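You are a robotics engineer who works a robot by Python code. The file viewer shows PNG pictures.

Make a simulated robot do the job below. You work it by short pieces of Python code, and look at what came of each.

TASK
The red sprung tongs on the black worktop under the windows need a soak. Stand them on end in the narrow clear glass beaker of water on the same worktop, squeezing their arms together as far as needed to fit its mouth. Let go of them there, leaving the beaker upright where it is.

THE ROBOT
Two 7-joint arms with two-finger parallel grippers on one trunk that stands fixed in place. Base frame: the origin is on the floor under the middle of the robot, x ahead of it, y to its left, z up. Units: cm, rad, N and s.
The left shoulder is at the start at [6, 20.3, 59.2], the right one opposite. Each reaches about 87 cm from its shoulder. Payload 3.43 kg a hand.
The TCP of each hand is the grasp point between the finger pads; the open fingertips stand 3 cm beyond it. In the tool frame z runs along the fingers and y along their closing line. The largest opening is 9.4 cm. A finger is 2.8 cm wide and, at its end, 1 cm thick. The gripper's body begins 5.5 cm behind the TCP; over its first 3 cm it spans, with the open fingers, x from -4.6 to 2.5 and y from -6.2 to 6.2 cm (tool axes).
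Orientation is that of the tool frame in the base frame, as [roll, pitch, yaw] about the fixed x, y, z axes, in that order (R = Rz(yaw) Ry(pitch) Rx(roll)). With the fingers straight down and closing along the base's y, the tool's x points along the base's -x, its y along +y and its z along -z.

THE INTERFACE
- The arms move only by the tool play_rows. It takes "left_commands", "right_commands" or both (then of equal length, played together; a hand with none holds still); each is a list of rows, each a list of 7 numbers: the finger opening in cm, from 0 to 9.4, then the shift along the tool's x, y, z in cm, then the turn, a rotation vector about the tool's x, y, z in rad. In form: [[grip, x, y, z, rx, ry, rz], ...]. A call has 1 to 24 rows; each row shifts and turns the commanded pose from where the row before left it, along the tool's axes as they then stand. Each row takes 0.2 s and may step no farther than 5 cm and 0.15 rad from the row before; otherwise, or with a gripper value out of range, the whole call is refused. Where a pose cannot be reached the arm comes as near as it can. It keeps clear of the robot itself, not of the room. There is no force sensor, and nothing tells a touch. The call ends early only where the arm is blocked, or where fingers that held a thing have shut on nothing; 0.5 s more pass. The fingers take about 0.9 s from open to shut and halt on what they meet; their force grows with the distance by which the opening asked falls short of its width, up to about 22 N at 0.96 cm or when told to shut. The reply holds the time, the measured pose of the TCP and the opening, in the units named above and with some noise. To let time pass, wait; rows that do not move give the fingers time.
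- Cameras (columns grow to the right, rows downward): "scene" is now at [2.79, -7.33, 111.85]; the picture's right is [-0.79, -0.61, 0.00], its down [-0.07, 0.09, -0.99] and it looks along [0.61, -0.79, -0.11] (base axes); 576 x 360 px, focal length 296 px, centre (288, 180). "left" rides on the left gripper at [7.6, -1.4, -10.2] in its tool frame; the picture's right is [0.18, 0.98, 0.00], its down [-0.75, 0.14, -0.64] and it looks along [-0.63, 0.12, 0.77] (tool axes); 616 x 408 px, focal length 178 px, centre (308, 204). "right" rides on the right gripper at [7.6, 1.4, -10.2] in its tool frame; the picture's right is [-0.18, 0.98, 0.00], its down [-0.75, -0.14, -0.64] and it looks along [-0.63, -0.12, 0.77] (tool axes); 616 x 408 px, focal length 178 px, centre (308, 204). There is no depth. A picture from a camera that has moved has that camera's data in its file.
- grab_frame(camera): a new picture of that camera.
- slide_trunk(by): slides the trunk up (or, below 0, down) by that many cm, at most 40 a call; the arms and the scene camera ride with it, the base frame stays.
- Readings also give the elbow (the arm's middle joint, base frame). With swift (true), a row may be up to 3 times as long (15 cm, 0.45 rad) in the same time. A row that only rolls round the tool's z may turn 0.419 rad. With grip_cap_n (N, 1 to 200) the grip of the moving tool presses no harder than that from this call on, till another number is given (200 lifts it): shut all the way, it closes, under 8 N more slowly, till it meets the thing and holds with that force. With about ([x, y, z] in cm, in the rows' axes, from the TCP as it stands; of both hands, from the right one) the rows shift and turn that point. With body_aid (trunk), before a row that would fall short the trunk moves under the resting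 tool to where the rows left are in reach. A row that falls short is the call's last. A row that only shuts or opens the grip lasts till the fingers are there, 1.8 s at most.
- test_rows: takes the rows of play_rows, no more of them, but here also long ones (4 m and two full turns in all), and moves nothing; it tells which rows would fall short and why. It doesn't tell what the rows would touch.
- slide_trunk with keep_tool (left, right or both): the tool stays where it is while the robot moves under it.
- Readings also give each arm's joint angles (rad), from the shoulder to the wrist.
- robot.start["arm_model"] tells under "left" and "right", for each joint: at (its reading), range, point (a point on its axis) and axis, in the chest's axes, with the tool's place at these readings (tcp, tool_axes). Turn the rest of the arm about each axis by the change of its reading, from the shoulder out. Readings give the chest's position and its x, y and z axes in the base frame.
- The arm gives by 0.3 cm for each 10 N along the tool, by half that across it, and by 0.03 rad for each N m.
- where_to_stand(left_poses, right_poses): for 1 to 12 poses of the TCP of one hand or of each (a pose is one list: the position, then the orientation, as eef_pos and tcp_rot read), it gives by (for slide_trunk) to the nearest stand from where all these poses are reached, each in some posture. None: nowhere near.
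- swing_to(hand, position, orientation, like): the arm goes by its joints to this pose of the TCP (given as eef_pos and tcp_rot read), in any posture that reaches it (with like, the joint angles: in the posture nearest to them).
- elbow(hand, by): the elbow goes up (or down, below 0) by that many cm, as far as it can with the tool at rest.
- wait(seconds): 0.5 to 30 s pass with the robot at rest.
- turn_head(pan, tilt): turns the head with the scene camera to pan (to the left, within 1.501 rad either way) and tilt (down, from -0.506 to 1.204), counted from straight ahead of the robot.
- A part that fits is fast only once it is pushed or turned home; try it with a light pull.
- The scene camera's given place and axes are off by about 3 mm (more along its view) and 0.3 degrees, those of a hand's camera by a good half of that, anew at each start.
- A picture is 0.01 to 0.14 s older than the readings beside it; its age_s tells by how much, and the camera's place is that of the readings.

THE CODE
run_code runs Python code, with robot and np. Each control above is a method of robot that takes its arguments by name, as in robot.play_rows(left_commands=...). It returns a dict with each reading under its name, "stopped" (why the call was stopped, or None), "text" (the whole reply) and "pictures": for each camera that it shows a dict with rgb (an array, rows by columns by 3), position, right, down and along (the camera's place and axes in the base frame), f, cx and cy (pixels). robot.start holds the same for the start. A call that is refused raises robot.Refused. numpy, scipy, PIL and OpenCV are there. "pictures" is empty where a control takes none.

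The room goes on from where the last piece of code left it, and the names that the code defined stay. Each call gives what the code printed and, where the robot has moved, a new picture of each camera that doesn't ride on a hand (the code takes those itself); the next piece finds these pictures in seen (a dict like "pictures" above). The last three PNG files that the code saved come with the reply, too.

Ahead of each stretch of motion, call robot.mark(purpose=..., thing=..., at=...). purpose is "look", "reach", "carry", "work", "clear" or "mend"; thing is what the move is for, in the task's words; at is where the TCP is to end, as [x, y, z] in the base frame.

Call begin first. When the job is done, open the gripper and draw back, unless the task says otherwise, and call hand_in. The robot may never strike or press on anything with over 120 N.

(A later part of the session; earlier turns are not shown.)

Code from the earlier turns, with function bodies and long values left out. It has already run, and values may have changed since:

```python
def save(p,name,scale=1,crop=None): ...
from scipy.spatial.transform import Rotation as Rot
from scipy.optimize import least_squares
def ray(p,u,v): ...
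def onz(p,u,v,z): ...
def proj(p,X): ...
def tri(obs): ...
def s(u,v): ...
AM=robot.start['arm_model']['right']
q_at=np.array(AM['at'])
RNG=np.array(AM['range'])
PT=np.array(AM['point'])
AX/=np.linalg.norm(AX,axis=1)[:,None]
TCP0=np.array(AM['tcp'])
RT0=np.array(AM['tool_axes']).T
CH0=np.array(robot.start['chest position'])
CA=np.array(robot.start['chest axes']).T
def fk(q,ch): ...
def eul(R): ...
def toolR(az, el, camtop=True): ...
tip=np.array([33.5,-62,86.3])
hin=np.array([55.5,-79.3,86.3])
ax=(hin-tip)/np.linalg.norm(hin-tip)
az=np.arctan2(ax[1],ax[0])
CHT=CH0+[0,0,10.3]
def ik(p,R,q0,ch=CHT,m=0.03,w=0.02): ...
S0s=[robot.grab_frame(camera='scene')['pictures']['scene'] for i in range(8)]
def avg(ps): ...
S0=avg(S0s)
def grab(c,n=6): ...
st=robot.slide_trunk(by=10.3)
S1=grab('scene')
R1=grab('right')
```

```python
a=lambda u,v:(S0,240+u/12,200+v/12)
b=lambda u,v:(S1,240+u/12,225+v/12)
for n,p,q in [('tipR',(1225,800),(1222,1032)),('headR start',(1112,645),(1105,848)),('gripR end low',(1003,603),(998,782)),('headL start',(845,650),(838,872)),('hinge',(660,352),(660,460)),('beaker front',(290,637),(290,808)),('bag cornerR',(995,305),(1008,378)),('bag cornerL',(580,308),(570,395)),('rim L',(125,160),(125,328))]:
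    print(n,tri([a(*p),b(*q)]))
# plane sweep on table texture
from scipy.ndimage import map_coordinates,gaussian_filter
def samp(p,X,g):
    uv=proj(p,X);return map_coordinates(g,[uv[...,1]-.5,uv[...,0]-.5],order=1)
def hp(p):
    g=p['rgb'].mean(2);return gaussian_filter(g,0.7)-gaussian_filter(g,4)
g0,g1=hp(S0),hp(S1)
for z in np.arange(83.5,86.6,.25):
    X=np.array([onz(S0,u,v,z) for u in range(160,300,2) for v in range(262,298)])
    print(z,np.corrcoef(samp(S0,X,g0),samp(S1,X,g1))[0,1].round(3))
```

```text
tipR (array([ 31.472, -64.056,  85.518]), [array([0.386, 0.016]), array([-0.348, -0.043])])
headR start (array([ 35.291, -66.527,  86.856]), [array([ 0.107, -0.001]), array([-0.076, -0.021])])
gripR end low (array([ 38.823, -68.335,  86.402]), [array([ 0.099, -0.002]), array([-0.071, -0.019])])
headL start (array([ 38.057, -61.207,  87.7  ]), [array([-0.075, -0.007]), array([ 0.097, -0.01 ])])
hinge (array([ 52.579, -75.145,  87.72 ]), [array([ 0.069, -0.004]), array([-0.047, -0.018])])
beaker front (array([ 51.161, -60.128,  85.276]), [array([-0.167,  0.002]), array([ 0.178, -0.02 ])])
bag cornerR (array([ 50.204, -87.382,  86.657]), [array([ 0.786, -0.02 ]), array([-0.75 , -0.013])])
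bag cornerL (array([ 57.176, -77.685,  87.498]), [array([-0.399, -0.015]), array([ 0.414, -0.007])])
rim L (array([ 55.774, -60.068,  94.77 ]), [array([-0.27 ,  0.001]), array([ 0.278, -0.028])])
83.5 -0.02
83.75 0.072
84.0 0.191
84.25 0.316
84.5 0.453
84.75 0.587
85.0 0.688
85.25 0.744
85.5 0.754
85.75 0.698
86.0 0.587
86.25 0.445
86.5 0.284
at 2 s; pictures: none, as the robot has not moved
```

```python
def cur(s=None):
    s=s or st
    return np.array(s['right_eef_pos'],float),Rot.from_euler('xyz',s['right_tcp_rot']).as_matrix()
def rows_from(p0,R0_,poses):
    rows=[]
    for g,p,R in poses:
        rows.append([float(g)]+list(map(float,R0_.T@(p-p0)))+list(map(float,Rot.from_matrix(R0_.T@R).as_rotvec())))
        p0,R0_=p,R
    return rows
Rz=lambda t:Rot.from_rotvec([0,0,t]).as_matrix()
D=np.radians
ZT=85.3
tip=np.array([33.0,-61.2,86.8]);hin=np.array([54.2,-77.4,86.6]);ax=(hin-tip)/np.linalg.norm(hin-tip);az=np.arctan2(ax[1],ax[0]);print(np.degrees(az),np.linalg.norm(hin-tip))
BK=np.array([53.4,-62.5,ZT])
p0,Rc=cur()
def approach(pg,Rg,n,sign=1):
    # roll about tool z + tilt
    zt=Rg[:,2];z0=Rc[:,2];v=np.cross(z0,zt);v=v/np.linalg.norm(v)*np.arccos(z0@zt)
    M=(Rot.from_rotvec(v).as_matrix()@Rc).T@Rg;roll=np.arctan2(M[1,0],M[0,0])
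    if sign>0 and roll<0: roll+=2*np.pi
    return [(9.4,p0+(pg-p0)*t,Rot.from_rotvec(v*t).as_matrix()@Rc@Rz(roll*t)) for t in np.linspace(0,1,n+1)[1:]]
for d,th in [(19,35),(20,38),(20,40),(21,42)]:
  for sign,baz in [(1,0)]:
    Rg=toolR(az,D(th-90));pg=tip+ax*d-Rg[:,2]*2.2
    poses=approach(pg-Rg[:,2]*10,Rg,6,sign)+[(9.4,pg,Rg)]
    phi=D(12);u=np.array([np.cos(D(baz)),np.sin(D(baz)),0]);t=u*np.sin(phi)+[0,0,np.cos(phi)]
    Rb=toolR(D(baz),D(th)-phi);pb=BK-0.9*u+[0,0,.5]+t*d-Rb[:,2]*2.2
    pl=pg-Rg[:,2]*5
    poses.append((9.4,pl,Rg))
    for k in [.2,.4,.6,.8,1]:
        poses.append((9.4,pl+(pb+t*12-pl)*k-np.sin(np.pi*k)*6*ax,toolR(az+(D(baz)-az)*k,D(th-90)+k*(np.pi/2-phi))))
    poses.append((9.4,pb,Rb))
    q=np.array(st['right_joint angles'])
    print(d,th)
    for g,p,R in poses:
        q,e=ik(p,R,q);print('  ',p,q,round(e,2))
    print(robot.test_rows(right_commands=rows_from(p0,Rc,poses))['text'])
```

```text
-37.385288057968985 26.681829022763793
19 35
   [ 19.814 -50.881  95.95 ] [ 1.553 -0.388  0.364  1.325  0.059  1.767 -0.545] 0.0
   [ 24.359 -54.402  96.09 ] [ 1.723 -0.308  0.555  1.22   0.122  1.683  0.131] 0.0
   [ 28.903 -57.924  96.231] [ 1.867 -0.202  0.807  1.1    0.09   1.595  0.856] 0.0
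   [ 33.448 -61.445  96.371] [ 1.666  0.013  0.965  0.958 -0.221  1.53   1.701] 0.0
   [ 37.992 -64.966  96.511] [ 1.317  0.202  0.888  0.772 -0.486  1.51   2.434] 0.0
   [ 42.536 -68.487  96.651] [ 0.831  0.366  0.297  0.45  -0.353  1.493  2.972] 0.0
   [ 47.094 -71.97   88.46 ] [ 0.834  0.45   0.197  0.583 -0.274  1.267  2.972] 0.0
   [ 44.815 -70.228  92.555] [ 0.823  0.385  0.2    0.56  -0.275  1.356  2.969] 0.0
   [ 44.434 -66.542  97.123] [ 0.905  0.081  0.198  1.029 -0.015  0.945  2.796] 0.0
   [ 45.123 -63.672 101.681] [ 0.894 -0.047  0.133  1.209  0.386  0.716  2.448] 0.0
   [ 47.544 -62.127 106.223] [ 0.863 -0.041  0.094  1.225  0.882  0.634  2.009] 0.0
   [ 51.697 -61.904 110.748] [0.884 0.096 0.163 1.073 1.298 0.665 1.664] 0.0
   [ 56.92  -62.5   115.263] [0.815 0.401 0.258 0.628 1.404 0.717 1.609] 0.0
   [ 54.425 -62.5   103.525] [0.983 0.234 0.23  1.258 1.926 0.926 1.009] 0.0
every row is in reach
20 38
   [ 19.879 -50.93   95.886] [ 1.553 -0.392  0.36   1.331  0.065  1.756 -0.547] 0.0
   [ 24.488 -54.501  95.961] [ 1.724 -0.318  0.545  1.236  0.137  1.66   0.123] 0.0
   [ 29.096 -58.071  96.037] [ 1.881 -0.224  0.786  1.13   0.132  1.557  0.831] 0.0
   [ 33.705 -61.642  96.113] [ 1.774 -0.029  0.999  1.008 -0.142  1.461  1.663] 0.0
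   [ 38.314 -65.212  96.188] [ 1.42   0.167  0.938  0.854 -0.435  1.414  2.43 ] 0.0
   [ 42.923 -68.783  96.264] [ 0.842  0.284  0.22   0.629 -0.26   1.337  2.972] 0.0
   [ 47.815 -72.521  88.384] [ 0.843  0.432  0.194  0.638 -0.257  1.178  2.972] 0.0
   [ 45.369 -70.652  92.324] [ 0.84   0.345  0.195  0.661 -0.249  1.243  2.972] 0.0
   [ 44.928 -66.88   97.113] [0.915 0.069 0.195 1.073 0.025 0.863 2.769] 0.0
   [ 45.558 -63.926 101.892] [ 0.893 -0.05   0.125  1.237  0.464  0.656  2.379] 0.0
   [ 47.919 -62.296 106.654] [ 0.862 -0.037  0.092  1.241  0.989  0.604  1.913] 0.0
   [ 52.012 -61.989 111.4  ] [0.878 0.107 0.163 1.072 1.391 0.655 1.583] 0.0
   [ 57.176 -62.5   116.136] [0.79  0.429 0.242 0.582 1.461 0.711 1.573] 0.0
   [ 54.681 -62.5   104.399] [0.958 0.25  0.217 1.239 1.98  0.944 0.975] 0.0
every row is in reach
20 40
   [ 19.835 -50.897  95.841] [ 1.553 -0.397  0.355  1.339  0.07   1.749 -0.551] 0.0
   [ 24.4   -54.434  95.872] [ 1.727 -0.331  0.531  1.254  0.154  1.645  0.109] 0.0
   [ 28.965 -57.971  95.903] [ 1.898 -0.254  0.757  1.163  0.18   1.532  0.798] 0.0
   [ 33.53  -61.508  95.934] [ 2.053 -0.124  1.099  1.06   0.05   1.41   1.557] 0.0
   [ 38.095 -65.045  95.965] [ 1.592  0.126  1.056  0.936 -0.382  1.339  2.419] 0.0
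   [ 42.66  -68.582  95.996] [ 0.874  0.215  0.218  0.77  -0.224  1.23   2.972] 0.0
   [ 47.767 -72.484  88.335] [ 0.856  0.385  0.185  0.738 -0.233  1.09   2.972] 0.0
   [ 45.214 -70.533  92.166] [ 0.86   0.289  0.189  0.776 -0.222  1.148  2.972] 0.0
   [ 44.811 -66.785  96.972] [0.918 0.042 0.179 1.134 0.07  0.798 2.735] 0.0
   [ 45.478 -63.855 101.769] [ 0.871 -0.067  0.093  1.283  0.54   0.61   2.308] 0.0
   [ 47.878 -62.249 106.55 ] [ 0.832 -0.047  0.056  1.279  1.091  0.584  1.814] 0.0
   [ 52.009 -61.965 111.314] [0.844 0.102 0.118 1.104 1.493 0.661 1.492] 0.0
   [ 57.211 -62.5   116.068] [0.774 0.422 0.199 0.618 1.578 0.721 1.487] 0.0
   [ 54.716 -62.5   104.33 ] [0.924 0.258 0.175 1.246 2.034 0.977 0.939] 0.0
every row is in reach
21 42
   [ 19.925 -50.966  95.793] [ 1.552 -0.398  0.354  1.342  0.073  1.742 -0.551] 0.0
   [ 24.58  -54.571  95.776] [ 1.725 -0.333  0.528  1.262  0.16   1.629  0.108] 0.0
   [ 29.235 -58.177  95.759] [ 1.896 -0.259  0.751  1.177  0.192  1.507  0.793] 0.0
   [ 33.889 -61.782  95.743] [ 2.116 -0.152  1.108  1.081  0.115  1.375  1.521] 0.0
   [ 38.544 -65.388  95.726] [ 1.626  0.118  1.071  0.966 -0.363  1.285  2.415] 0.0
   [ 43.199 -68.994  95.709] [ 0.894  0.205  0.232  0.812 -0.217  1.164  2.972] 0.0
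   [ 48.516 -73.056  88.278] [ 0.863  0.399  0.198  0.733 -0.237  1.049  2.972] 0.0
   [ 45.857 -71.025  91.993] [ 0.872  0.291  0.202  0.795 -0.221  1.094  2.972] 0.0
   [ 45.375 -67.179  97.017] [0.938 0.047 0.198 1.144 0.091 0.751 2.716] 0.0
   [ 45.963 -64.15  102.03 ] [ 0.894 -0.059  0.114  1.286  0.599  0.579  2.255] 0.0
   [ 48.283 -62.445 107.027] [ 0.863 -0.035  0.089  1.272  1.158  0.573  1.755] 0.0
   [ 52.334 -62.064 112.008] [0.868 0.118 0.159 1.083 1.53  0.652 1.456] 0.0
   [ 57.456 -62.5   116.979] [0.76  0.462 0.217 0.539 1.56  0.709 1.505] 0.0
   [ 54.961 -62.5   105.241] [0.925 0.273 0.195 1.219 2.056 0.976 0.924] 0.0
every row is in reach
at 2 s; pictures: scene
```

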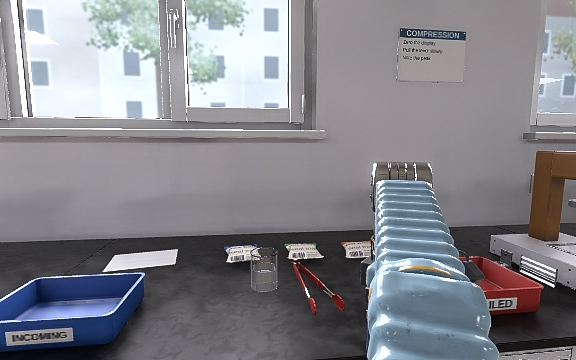

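```python
def ikfix(p,R,q0,j,v,ch=CHT):
    def f(q):
        P,Q,_=fk(q,ch)
        return np.r_[P-p,30*Rot.from_matrix(Q@R.T).as_rotvec(),10*(q[j]-v)]
    r=least_squares(f,q0);return r.x,np.linalg.norm(r.fun)
d,th=20,38
Rg=toolR(az,D(th-90));pg=tip+ax*d-Rg[:,2]*2.2
ppre=tip+ax*6;ppre[2]=99
for P in [pg,ppre]:
  for v in [-1,-.6,-.3,0,.2,.5,.8]:
    q,e=ikfix(P,Rg,np.array([.84,.3,.2,.8,-.25,1.2,2.97]),2,v);print(q,round(e,3),fk(q,CHT)[2][3])
qpre,e=ikfix(ppre,Rg,np.array([.84,.3,.2,.8,-.25,1.2,2.97]),2,0.2)
q0=np.array(st['right_joint angles'])
for t in np.linspace(0,1,7):
    print(fk(q0+(qpre-q0)*t,CHT)[0])
```

```text
[ 0.368  0.528 -1.     0.638  0.606  1.223  2.702] 0.0 [ 22.694 -39.193  93.131]
[ 0.5    0.463 -0.6    0.638  0.291  1.181  2.795] 0.0 [ 20.93  -40.134  93.531]
[ 0.623  0.437 -0.3    0.638  0.077  1.169  2.864] 0.0 [ 19.829 -40.928  93.516]
[ 0.756  0.429 -0.     0.638 -0.127  1.17   2.93 ] 0.0 [ 18.885 -41.774  93.294]
[ 0.846  0.433  0.2    0.638 -0.261  1.178  2.973] 0.0 [ 18.328 -42.369  93.039]
[ 0.973  0.453  0.5    0.638 -0.468  1.201  3.037] 0.0 [ 17.596 -43.326  92.483]
[ 1.085  0.491  0.8    0.638 -0.688  1.238  3.098] 0.0 [ 17.012 -44.372  91.678]
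[-0.153  0.076 -1.     0.905 -0.007  1.285  2.878] 0.0 [ 11.075 -34.128 100.749]
[ 0.181  0.054 -0.6    0.905 -0.083  1.287  2.913] 0.0 [ 10.482 -34.669 100.593]
[ 0.449  0.047 -0.3    0.905 -0.119  1.289  2.93 ] 0.0 [ 10.209 -34.939 100.504]
[ 0.722  0.045 -0.     0.905 -0.15   1.29   2.944] 0.0 [  9.985 -35.173 100.421]
[ 0.904  0.046  0.2    0.905 -0.17   1.292  2.953] 0.0 [  9.841 -35.329 100.364]
[ 1.174  0.051  0.5    0.905 -0.203  1.295  2.968] 0.0 [  9.608 -35.592 100.261]
[ 1.435  0.062  0.8    0.905 -0.248  1.299  2.988] 0.0 [  9.312 -35.947 100.114]
[ 15.085 -47.401  96.01 ]
[ 17.723 -51.37   96.348]
[ 20.906 -55.016  96.732]
[ 24.578 -58.254  97.179]
[ 28.667 -61.011  97.702]
[ 33.094 -63.225  98.307]
[ 37.767 -64.843  99.   ]
at 2 s; pictures: none, as the robot has not moved
```

```python
qpre,e=ikfix(ppre,Rg,np.array([.84,.3,.2,.8,-.25,1.2,2.97]),2,-0.1)
robot.mark(purpose='reach',thing='red sprung tongs',at=list(map(float,ppre)))
try:
    st=robot.swing_to(hand='right',position=list(map(float,ppre)),orientation=list(map(float,eul(Rg))),like=list(map(float,qpre)))
    print(st['text'])
    S2=grab('scene');R2=grab('right')
    save(R2,'r2.png',2.5);save(S2,'s2.png',5,(200,140,420,360))
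except robot.Refused as e: print('refused',e)
```

```text
clock: 7.3
left_eef_pos: [42.45, 20.24, 95.96]
left_tcp_rot: [3.139, -0.002, -3.141]
left_width: 9.41
left_joint angles: [-0.372, 0.185, 0.058, 1.145, -0.353, 1.943, 0.321]
left_elbow: [15.05, 27.96, 101.74]
right_eef_pos: [37.72, -64.82, 98.98]
right_tcp_rot: [3.139, -0.659, -0.65]
right_width: 9.41
right_joint angles: [0.742, 0.045, 0.026, 0.895, -0.155, 1.302, 2.946]
right_elbow: [9.99, -35.14, 100.65]
trunk travel left (down, up): [-25.0, 0.0]
chest position: [0.05, -0.08, 69.48]
chest axes: [[1.0, 0.0, -0.0016], [0.0, 1.0, 0.0009], [0.0016, -0.0009, 1.0]]
head pan, tilt: [-0.913, 0.113]
at 7 s; pictures: scene, r2.png, s2.png
```

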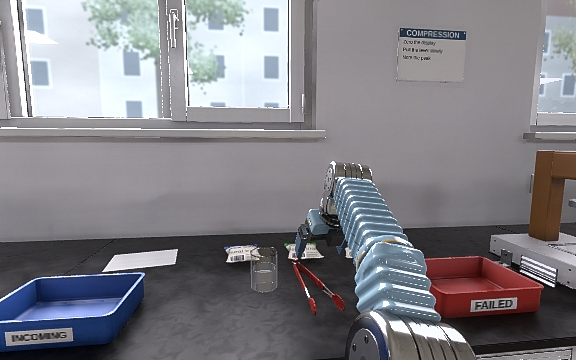

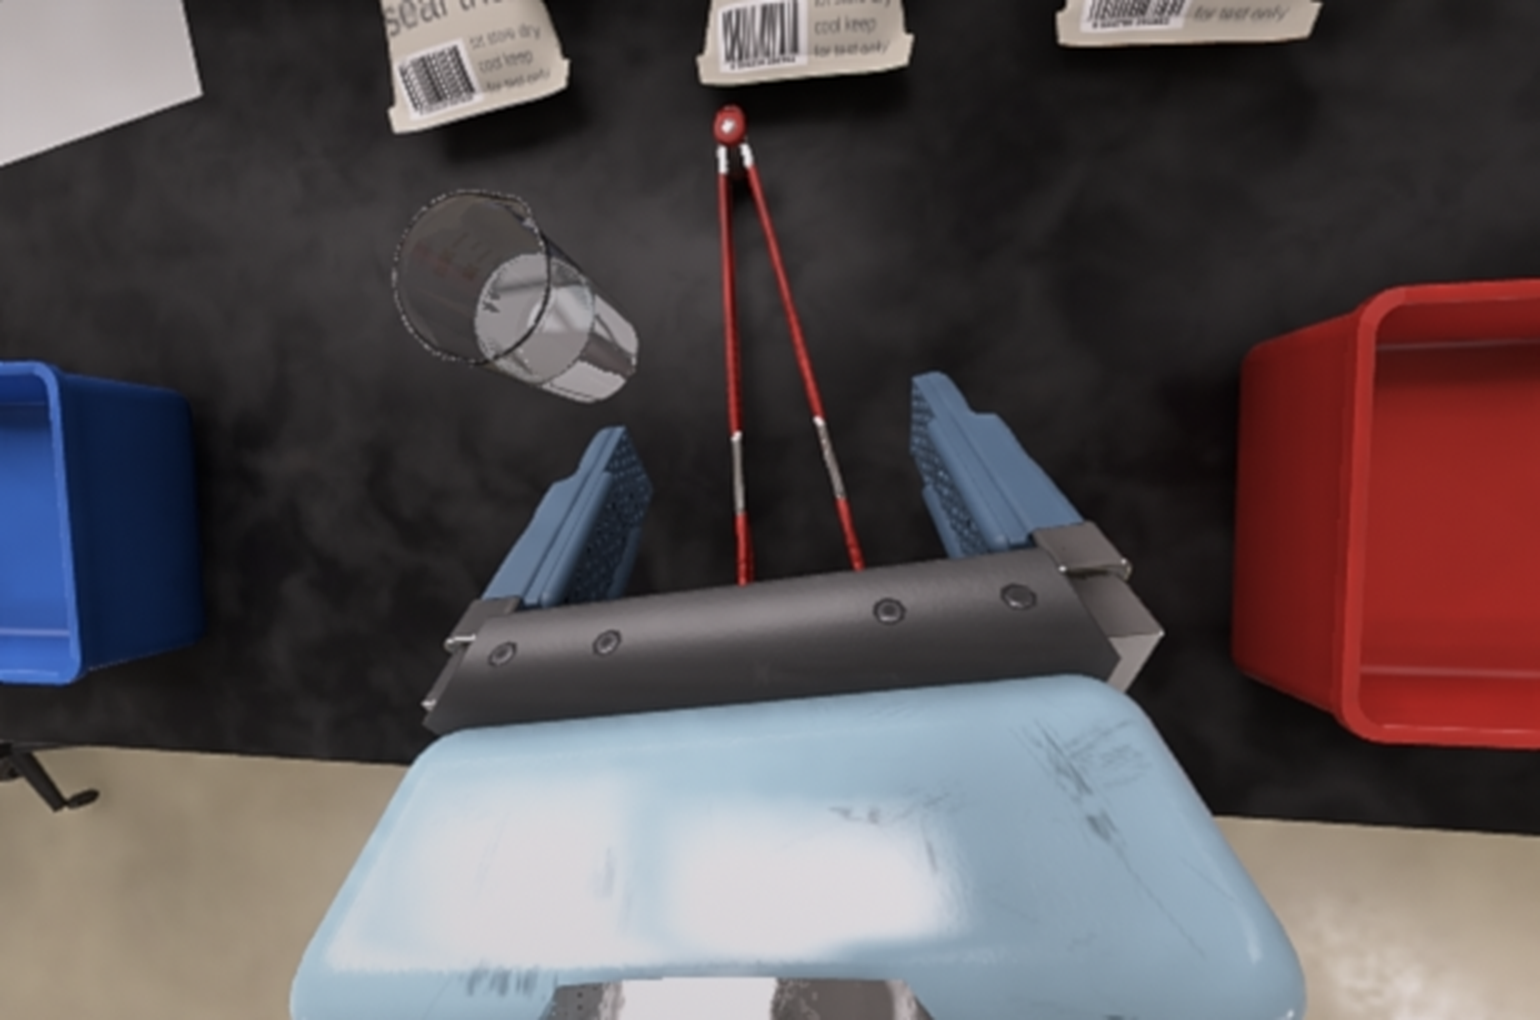

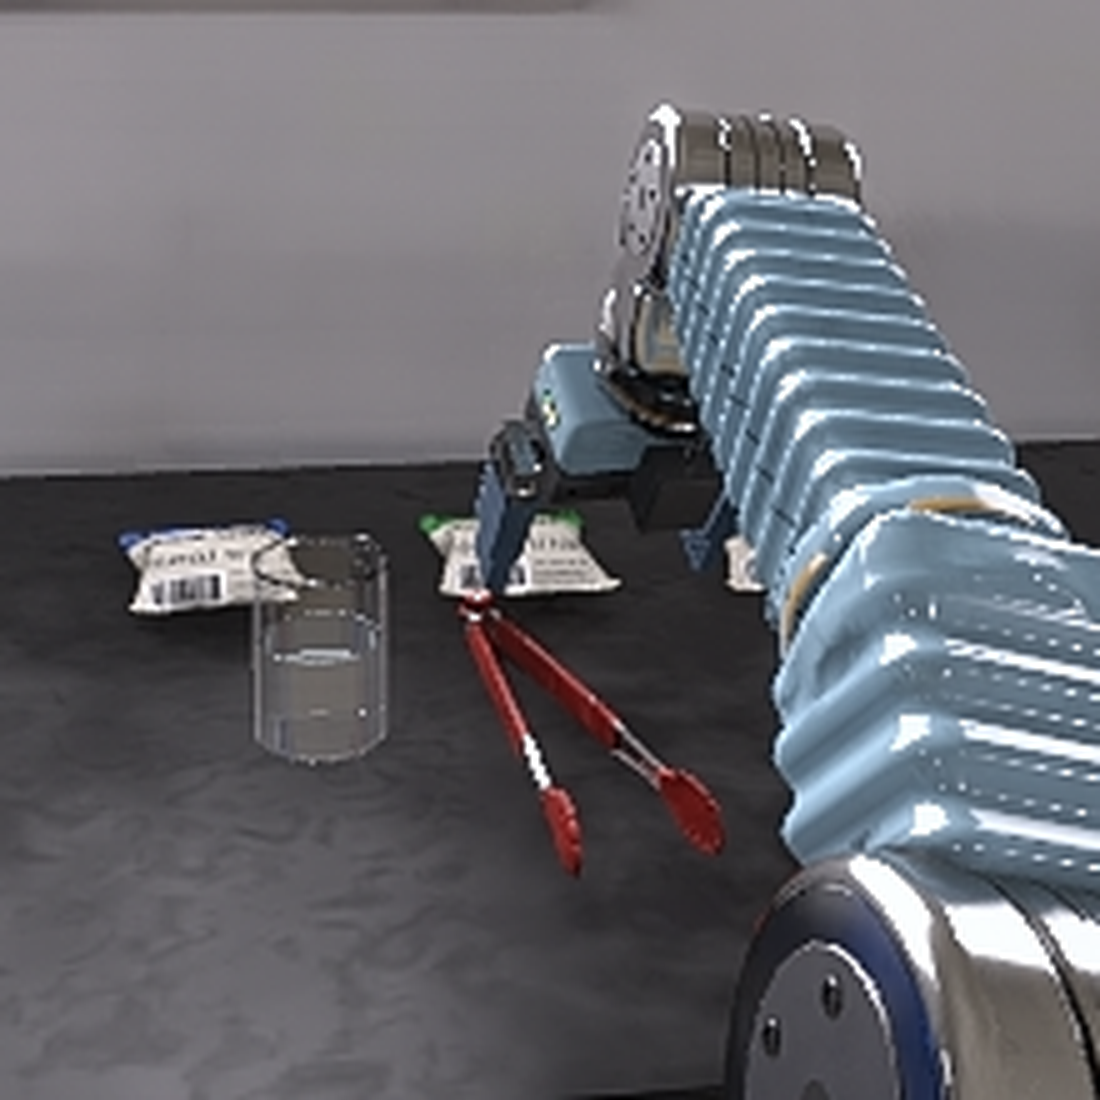

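```python
save(R2,'r2a.png',10,(145,65,265,175));save(R2,'r2b.png',7,(260,20,380,240));save(S2,'s2.png',12,(240,210,360,325))
print({k:v for k,v in S2.items() if k!='rgb'});print({k:v for k,v in R2.items() if k!='rgb'})
```

```text
{'position': array([  2.84,  -7.41, 122.18]), 'right': array([-0.791, -0.612,  0.001]), 'down': array([-0.071,  0.09 , -0.993]), 'along': array([ 0.608, -0.786, -0.115]), 'f': 295.6, 'cx': 288.0, 'cy': 180.0, 'age_s': 0.041}
{'position': array([ 36.63, -65.84, 111.8 ]), 'right': array([-0.714, -0.692, -0.109]), 'down': array([-0.699,  0.714,  0.046]), 'along': array([ 0.046,  0.109, -0.993]), 'f': 178.0, 'cx': 308.0, 'cy': 204.0, 'age_s': 0.051}
at 7 s; pictures: r2a.png, r2b.png, s2.png
```

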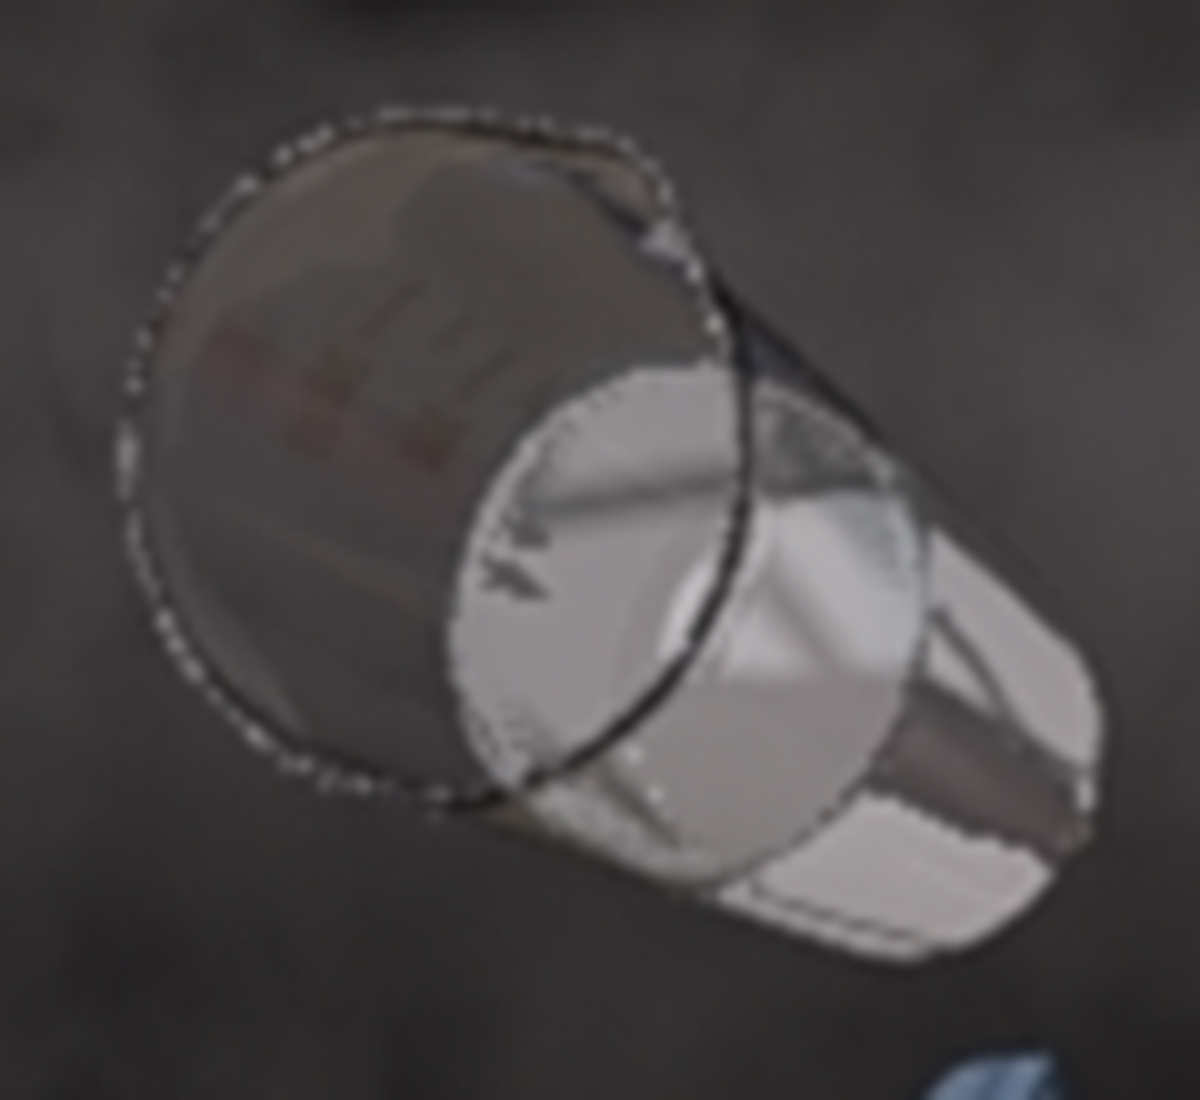

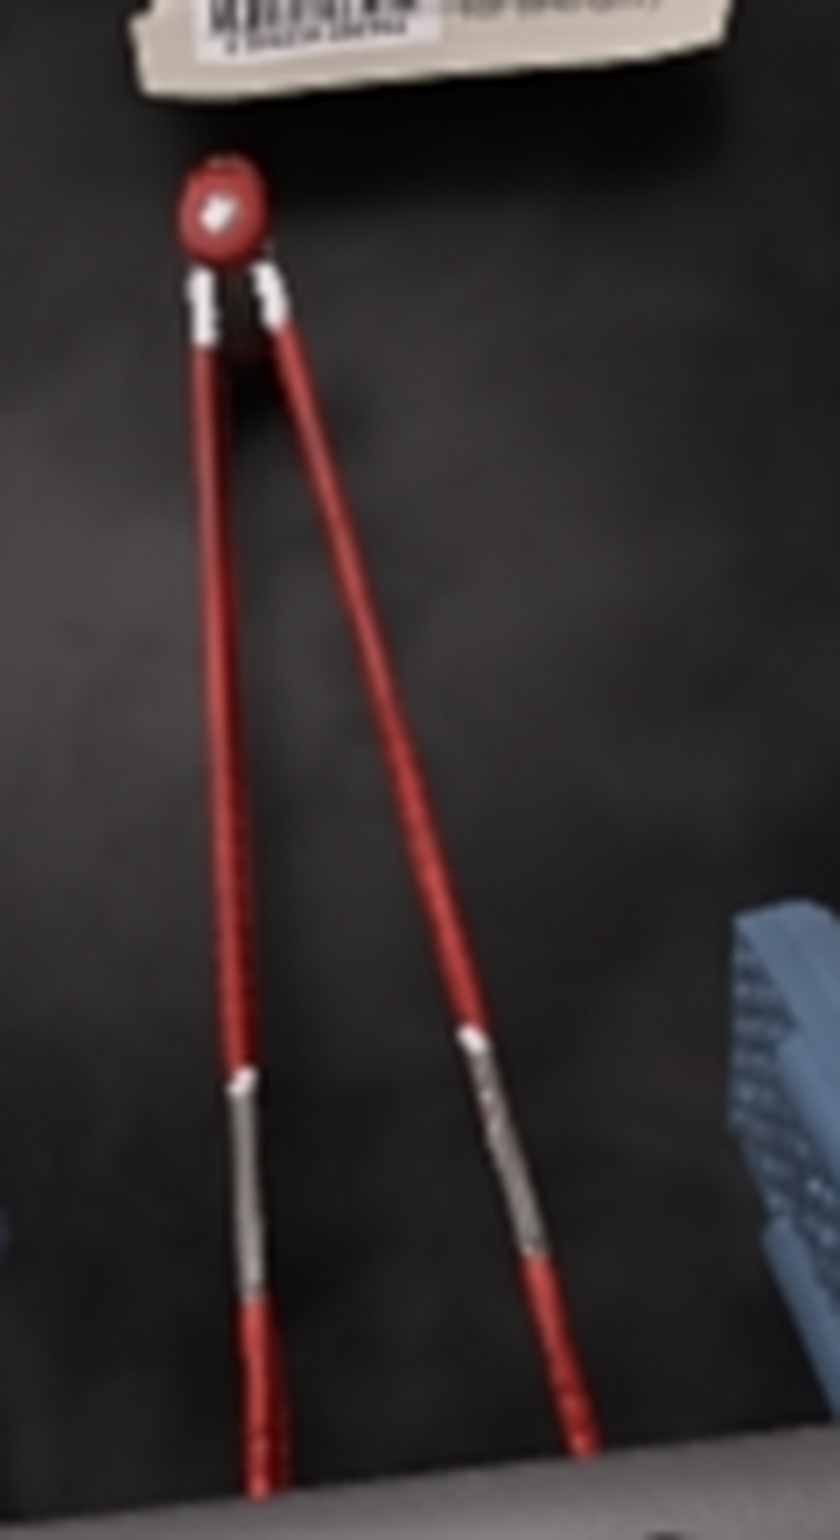

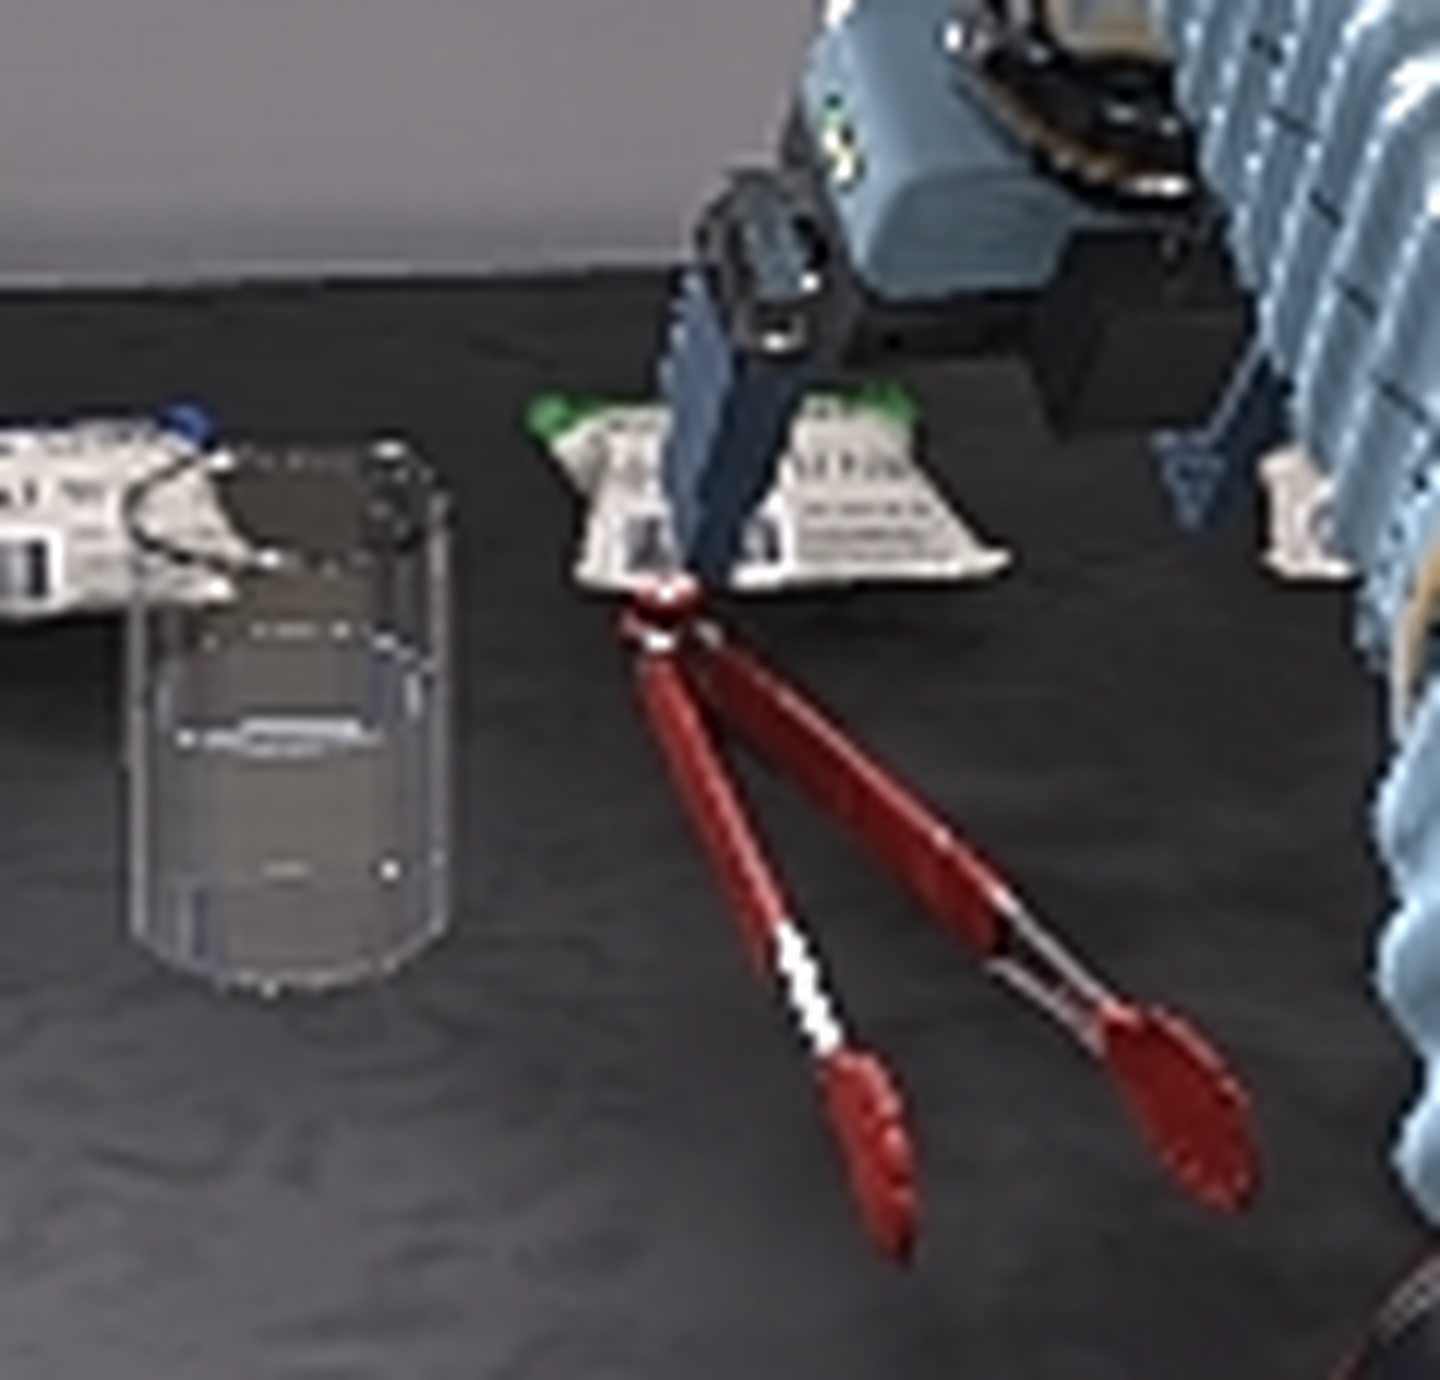

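```python
c2=lambda u,v:(S2,240+u/12,210+v/12)
ra=lambda u,v:(R2,145+u/10,65+v/10)
rb=lambda u,v:(R2,260+u/7,20+v/7)
F={}
for n,p,q in [('rivet',(664,594),(221,210)),('gLend',(786,928),(241,1068)),('gRend',(995,893),(470,1028)),('hL',(835,1052),(254,1298)),('hR',(1115,1008),(537,1252)),('gLs',(660,655),(205,345)),('gRs',(724,645),(280,324)),('bagL',(582,585),(147,97))]:
    F[n],e=tri([c2(*p),rb(*q)]);print(n,F[n],e)
rim=[(125,455),(140,360),(175,275),(245,188),(315,138),(420,115),(738,370),(745,470),(730,570),(690,650),(620,730),(540,780),(440,800),(360,783),(255,740),(185,660),(140,560)]
base=[(1100,720),(1092,830),(1050,885),(1000,928),(950,955),(900,963)]
wat=[(450,640),(475,520),(540,425),(640,372),(760,378),(870,450),(925,570),(905,700),(850,795),(760,865),(660,880),(540,825),(470,730)]
def circ(P):
    P=np.array(P)[:,:2];r=least_squares(lambda x:np.linalg.norm(P-x[:2],axis=1)-x[2],[*P.mean(0),3]);return r.x,np.abs(r.fun).max()
for z in [94,94.4,94.8,95.2]:
    c,e=circ([onz(*ra(*p),z) for p in rim]);print('rim',z,c,e,(proj(S2,[c[0],c[1],z])-[240,210])*12)
for z in [84.6,85,85.4,85.8]:
    c,e=circ([onz(*ra(*p),z) for p in base]);print('base',z,c,e)
for z in [89.5,90,90.5]:
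    c,e=circ([onz(*ra(*p),z) for p in wat]);print('water',z,c,e)
p,R=cur()
for y in [-4.7,4.7]:
  for x in [-1.4,-.7,0,.7,1.4]:
    X=p+R@[x,y,3];print(x,y,(proj(S2,X)-[240,210])*12,proj(R2,X)*2.5)
```

```text
rivet [ 52.982 -75.948  88.505] [array([0.113, 0.066]), array([-0.282, -0.145])]
gLend [ 42.001 -65.008  87.507] [array([-0.424, -0.114]), array([0.758, 0.244])]
gRend [ 39.234 -68.621  87.681] [array([-0.572, -0.053]), array([1.044, 0.281])]
hL [ 38.712 -61.885  87.218] [array([-0.429, -0.091]), array([0.699, 0.206])]
hR [ 35.265 -66.495  87.29 ] [array([-0.841, -0.003]), array([1.434, 0.372])]
gLs [ 51.975 -74.319  87.747] [array([-0.081, -0.031]), array([0.18 , 0.112])]
gRs [ 50.966 -75.476  87.905] [array([-0.3  , -0.119]), array([0.674, 0.35 ])]
bagL [ 56.225 -76.908  87.619] [array([0.286, 0.181]), array([-0.732, -0.474])]
rim 94 [ 53.464 -62.029   3.564] 0.07513633413756882 [268.452 539.305]
rim 94.4 [ 53.085 -62.114   3.484] 0.07344787720564927 [283.893 524.249]
rim 94.8 [ 52.707 -62.2     3.403] 0.07175942026827942 [299.419 509.111]
rim 95.2 [ 52.329 -62.286   3.323] 0.07007096332834273 [315.03 493.89]
base 84.6 [ 53.331 -62.014   3.386] 0.09642322599259101
base 85 [ 53.085 -62.07    3.336] 0.0950052373267547
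base 85.4 [ 52.84  -62.126   3.286] 0.09358724866440848
base 85.8 [ 52.594 -62.183   3.237] 0.09216926007018911
water 89.5 [ 53.592 -61.871   3.301] 0.08711566481118993
water 90 [ 53.212 -61.96    3.227] 0.08516239870298214
water 90.5 [ 52.831 -62.049   3.153] 0.08320913259577134
-1.4 -4.7 [718.919 602.755] [650.741 487.902]
-0.7 -4.7 [710.586 571.139] [643.923 472.802]
0 -4.7 [702.367 539.959] [636.722 456.854]
0.7 -4.7 [694.261 509.206] [629.105 439.984]
1.4 -4.7 [686.266 478.872] [621.035 422.11 ]
-1.4 4.7 [1166.23   555.755] [907.096 447.69 ]
-0.7 4.7 [1155.172  525.516] [907.295 430.314]
0 4.7 [1144.261  495.681] [907.507 411.889]
0.7 4.7 [1133.495  466.241] [907.732 392.316]
1.4 4.7 [1122.871  437.189] [907.971 371.486]
at 7 s; pictures: none, as the robot has not moved
```

```python
ZT=85.05
def fixS(p):
    p=dict(p);p['cx']=288+1.5;p['cy']=180-1.2;return p
piv=onz(*rb(221,210),88.15)
hL=onz(*rb(254,1298),87.1);hR=onz(*rb(537,1252),87.1)
ax=piv-(hL+hR)/2;ax[2]=0;ax/=np.linalg.norm(ax);az=np.arctan2(ax[1],ax[0])
print(piv,hL,hR,np.degrees(az))
tL=onz(fixS(S2),240+903/12,210+1265/12,85.7);tR=onz(fixS(S2),240+1255/12,210+1165/12,86.6)
print(tL,tR,(piv-tL)@ax,(piv-tR)@ax)
piv[2]=86.5
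th=36
Rg=toolR(az,D(th-90));con=piv-ax*5.9
pg=con-Rg[:,2]*(88.6-86.5)/np.cos(D(th));print(pg)
from scipy.spatial.transform import Slerp
def ease(t): return t*t*(3-2*t)
def bez(P,t):
    P=[np.array(x,float) for x in P]
    while len(P)>1:P=[a*(1-t)+b*t for a,b in zip(P,P[1:])]
    return P[0]
def slerp(A,B,t): return A@Rot.from_rotvec(Rot.from_matrix(A.T@B).as_rotvec()*t).as_matrix()
p0,Rc=cur()
pm=pg-Rg[:,2]*3.5
n=12
poses=[(9.4-3.4*min(1,1.5*t),bez([p0,pm-Rg[:,2]*4,pm],ease(t)),slerp(Rc,Rg,ease(t))) for t in np.linspace(0,1,n+1)[1:]]
tt=robot.test_rows(right_commands=rows_from(p0,Rc,poses+[(6,pg,Rg)]))['text'];print(tt)
print(ik(pg,Rg,np.array(st['right_joint angles'])))
if 'every row is in reach' in tt:
    robot.mark(purpose='reach',thing='red sprung tongs',at=list(map(float,pg)))
    st=robot.play_rows(right_commands=rows_from(p0,Rc,poses));print(st['text'],pm,eul(Rg))
    S3=grab('scene');R3=grab('right')
    save(R3,'r3.png',2.5);save(S3,'s3.png',7,(230,170,400,330))
```

```text
[ 53.19  -76.111  88.15 ] [ 38.812 -61.815  87.1  ] [ 35.428 -66.4    87.1  ] -36.757932943740656
[ 35.02  -58.142  85.7  ] [ 30.85  -63.562  86.6  ] 25.31021065296033 25.40785467141829
[ 47.241 -71.667  88.6  ]
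every row is in reach
(array([ 0.761,  0.416,  0.025,  0.641, -0.149,  1.217,  2.932]), np.float64(2.6758192505487652e-05))
clock: 10.2
left_eef_pos: [42.45, 20.23, 95.97]
left_tcp_rot: [3.139, -0.002, -3.141]
left_width: 9.41
left_joint angles: [-0.372, 0.183, 0.058, 1.145, -0.353, 1.943, 0.321]
left_elbow: [15.05, 27.96, 101.74]
right_eef_pos: [45.68, -70.27, 91.66]
right_tcp_rot: [-3.138, -0.634, -0.646]
right_width: 6.0
right_joint angles: [0.742, 0.361, 0.012, 0.632, -0.147, 1.279, 2.937]
right_elbow: [17.48, -40.53, 94.59]
right joints allow a turn about the tool's z of: [0.0, -6.109]
trunk travel left (down, up): [-25.0, 0.0]
chest position: [-0.02, -0.03, 69.44]
chest axes: [[1.0, 0.0, -0.0019], [0.0, 1.0, 0.0012], [0.0019, -0.0012, 1.0]]
head pan, tilt: [-0.913, 0.113] [ 45.592 -70.436  91.432] [ 3.142 -0.628 -0.642]
at 10 s; pictures: scene, r3.png, s3.png
```

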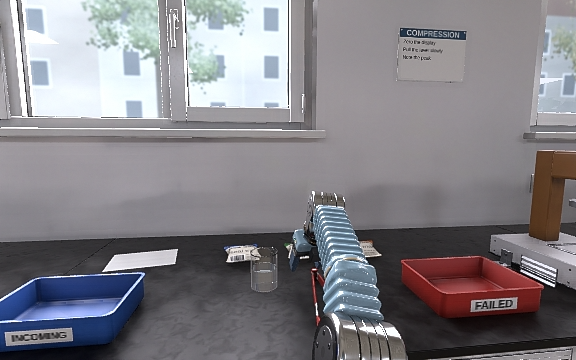

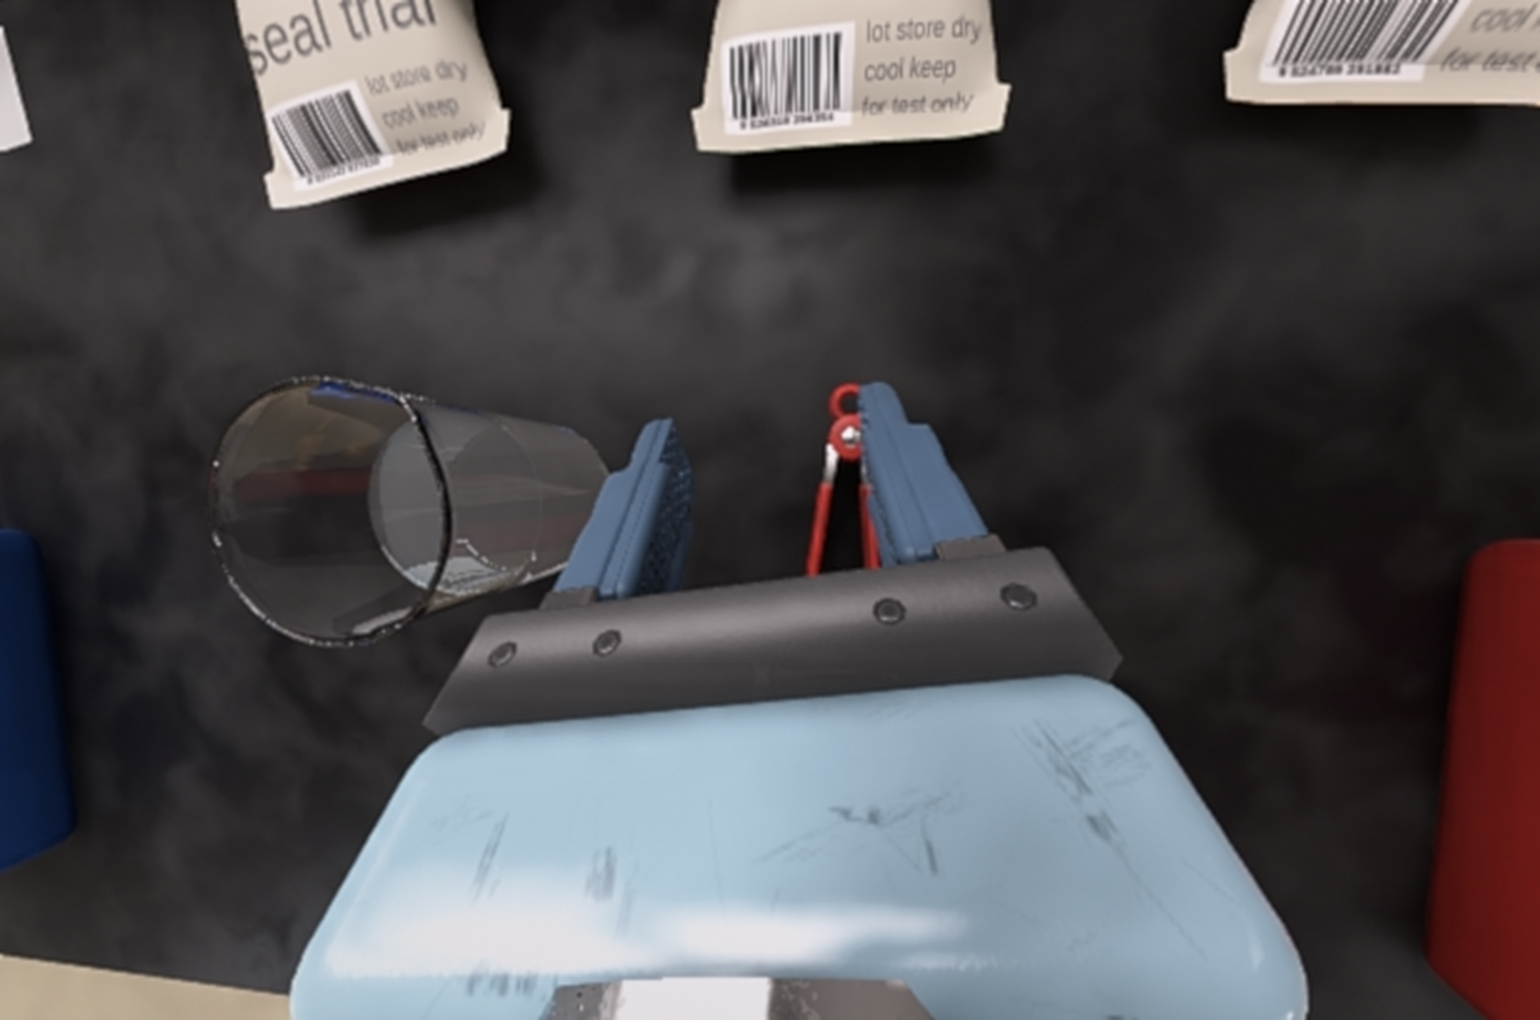

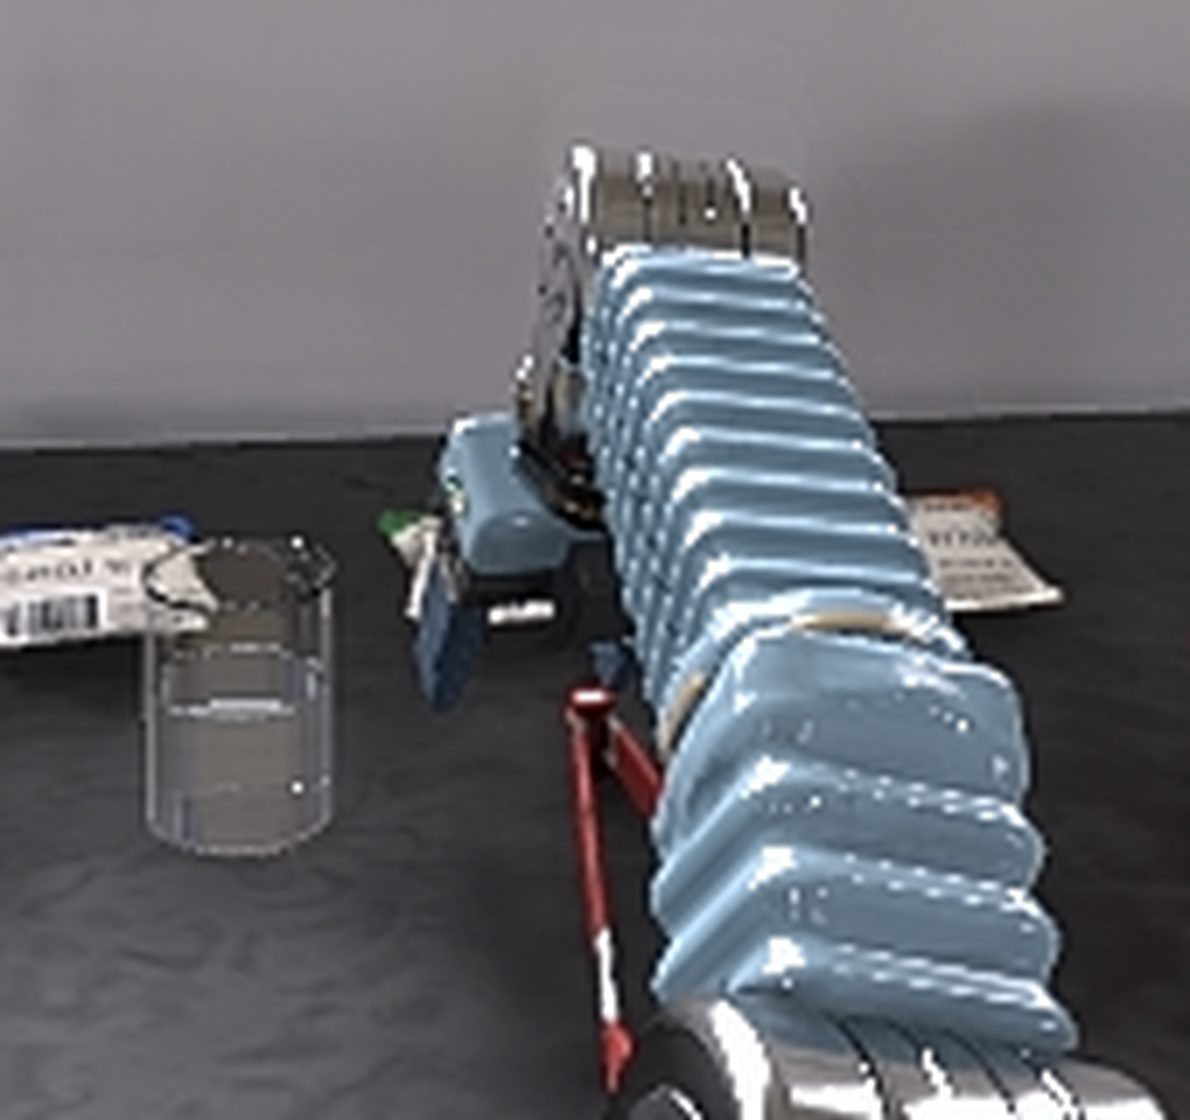

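```python
S3b=grab('scene');R3b=grab('right')
print(np.abs(R3b['rgb']-R3['rgb'])[140:240,310:370].mean())
save(R3b,'r3b.png',12,(290,140,390,240));save(S3b,'s3.png',12,(280,245,360,350));save(R3b,'r3a.png',7,(75,140,255,270))
print(onz(R3b,850/2.5,436/2.5,88.15))
```

```text
1.973351851851852
[ 45.08  -73.373  88.15 ]
at 10 s; pictures: r3b.png, s3.png, r3a.png
```

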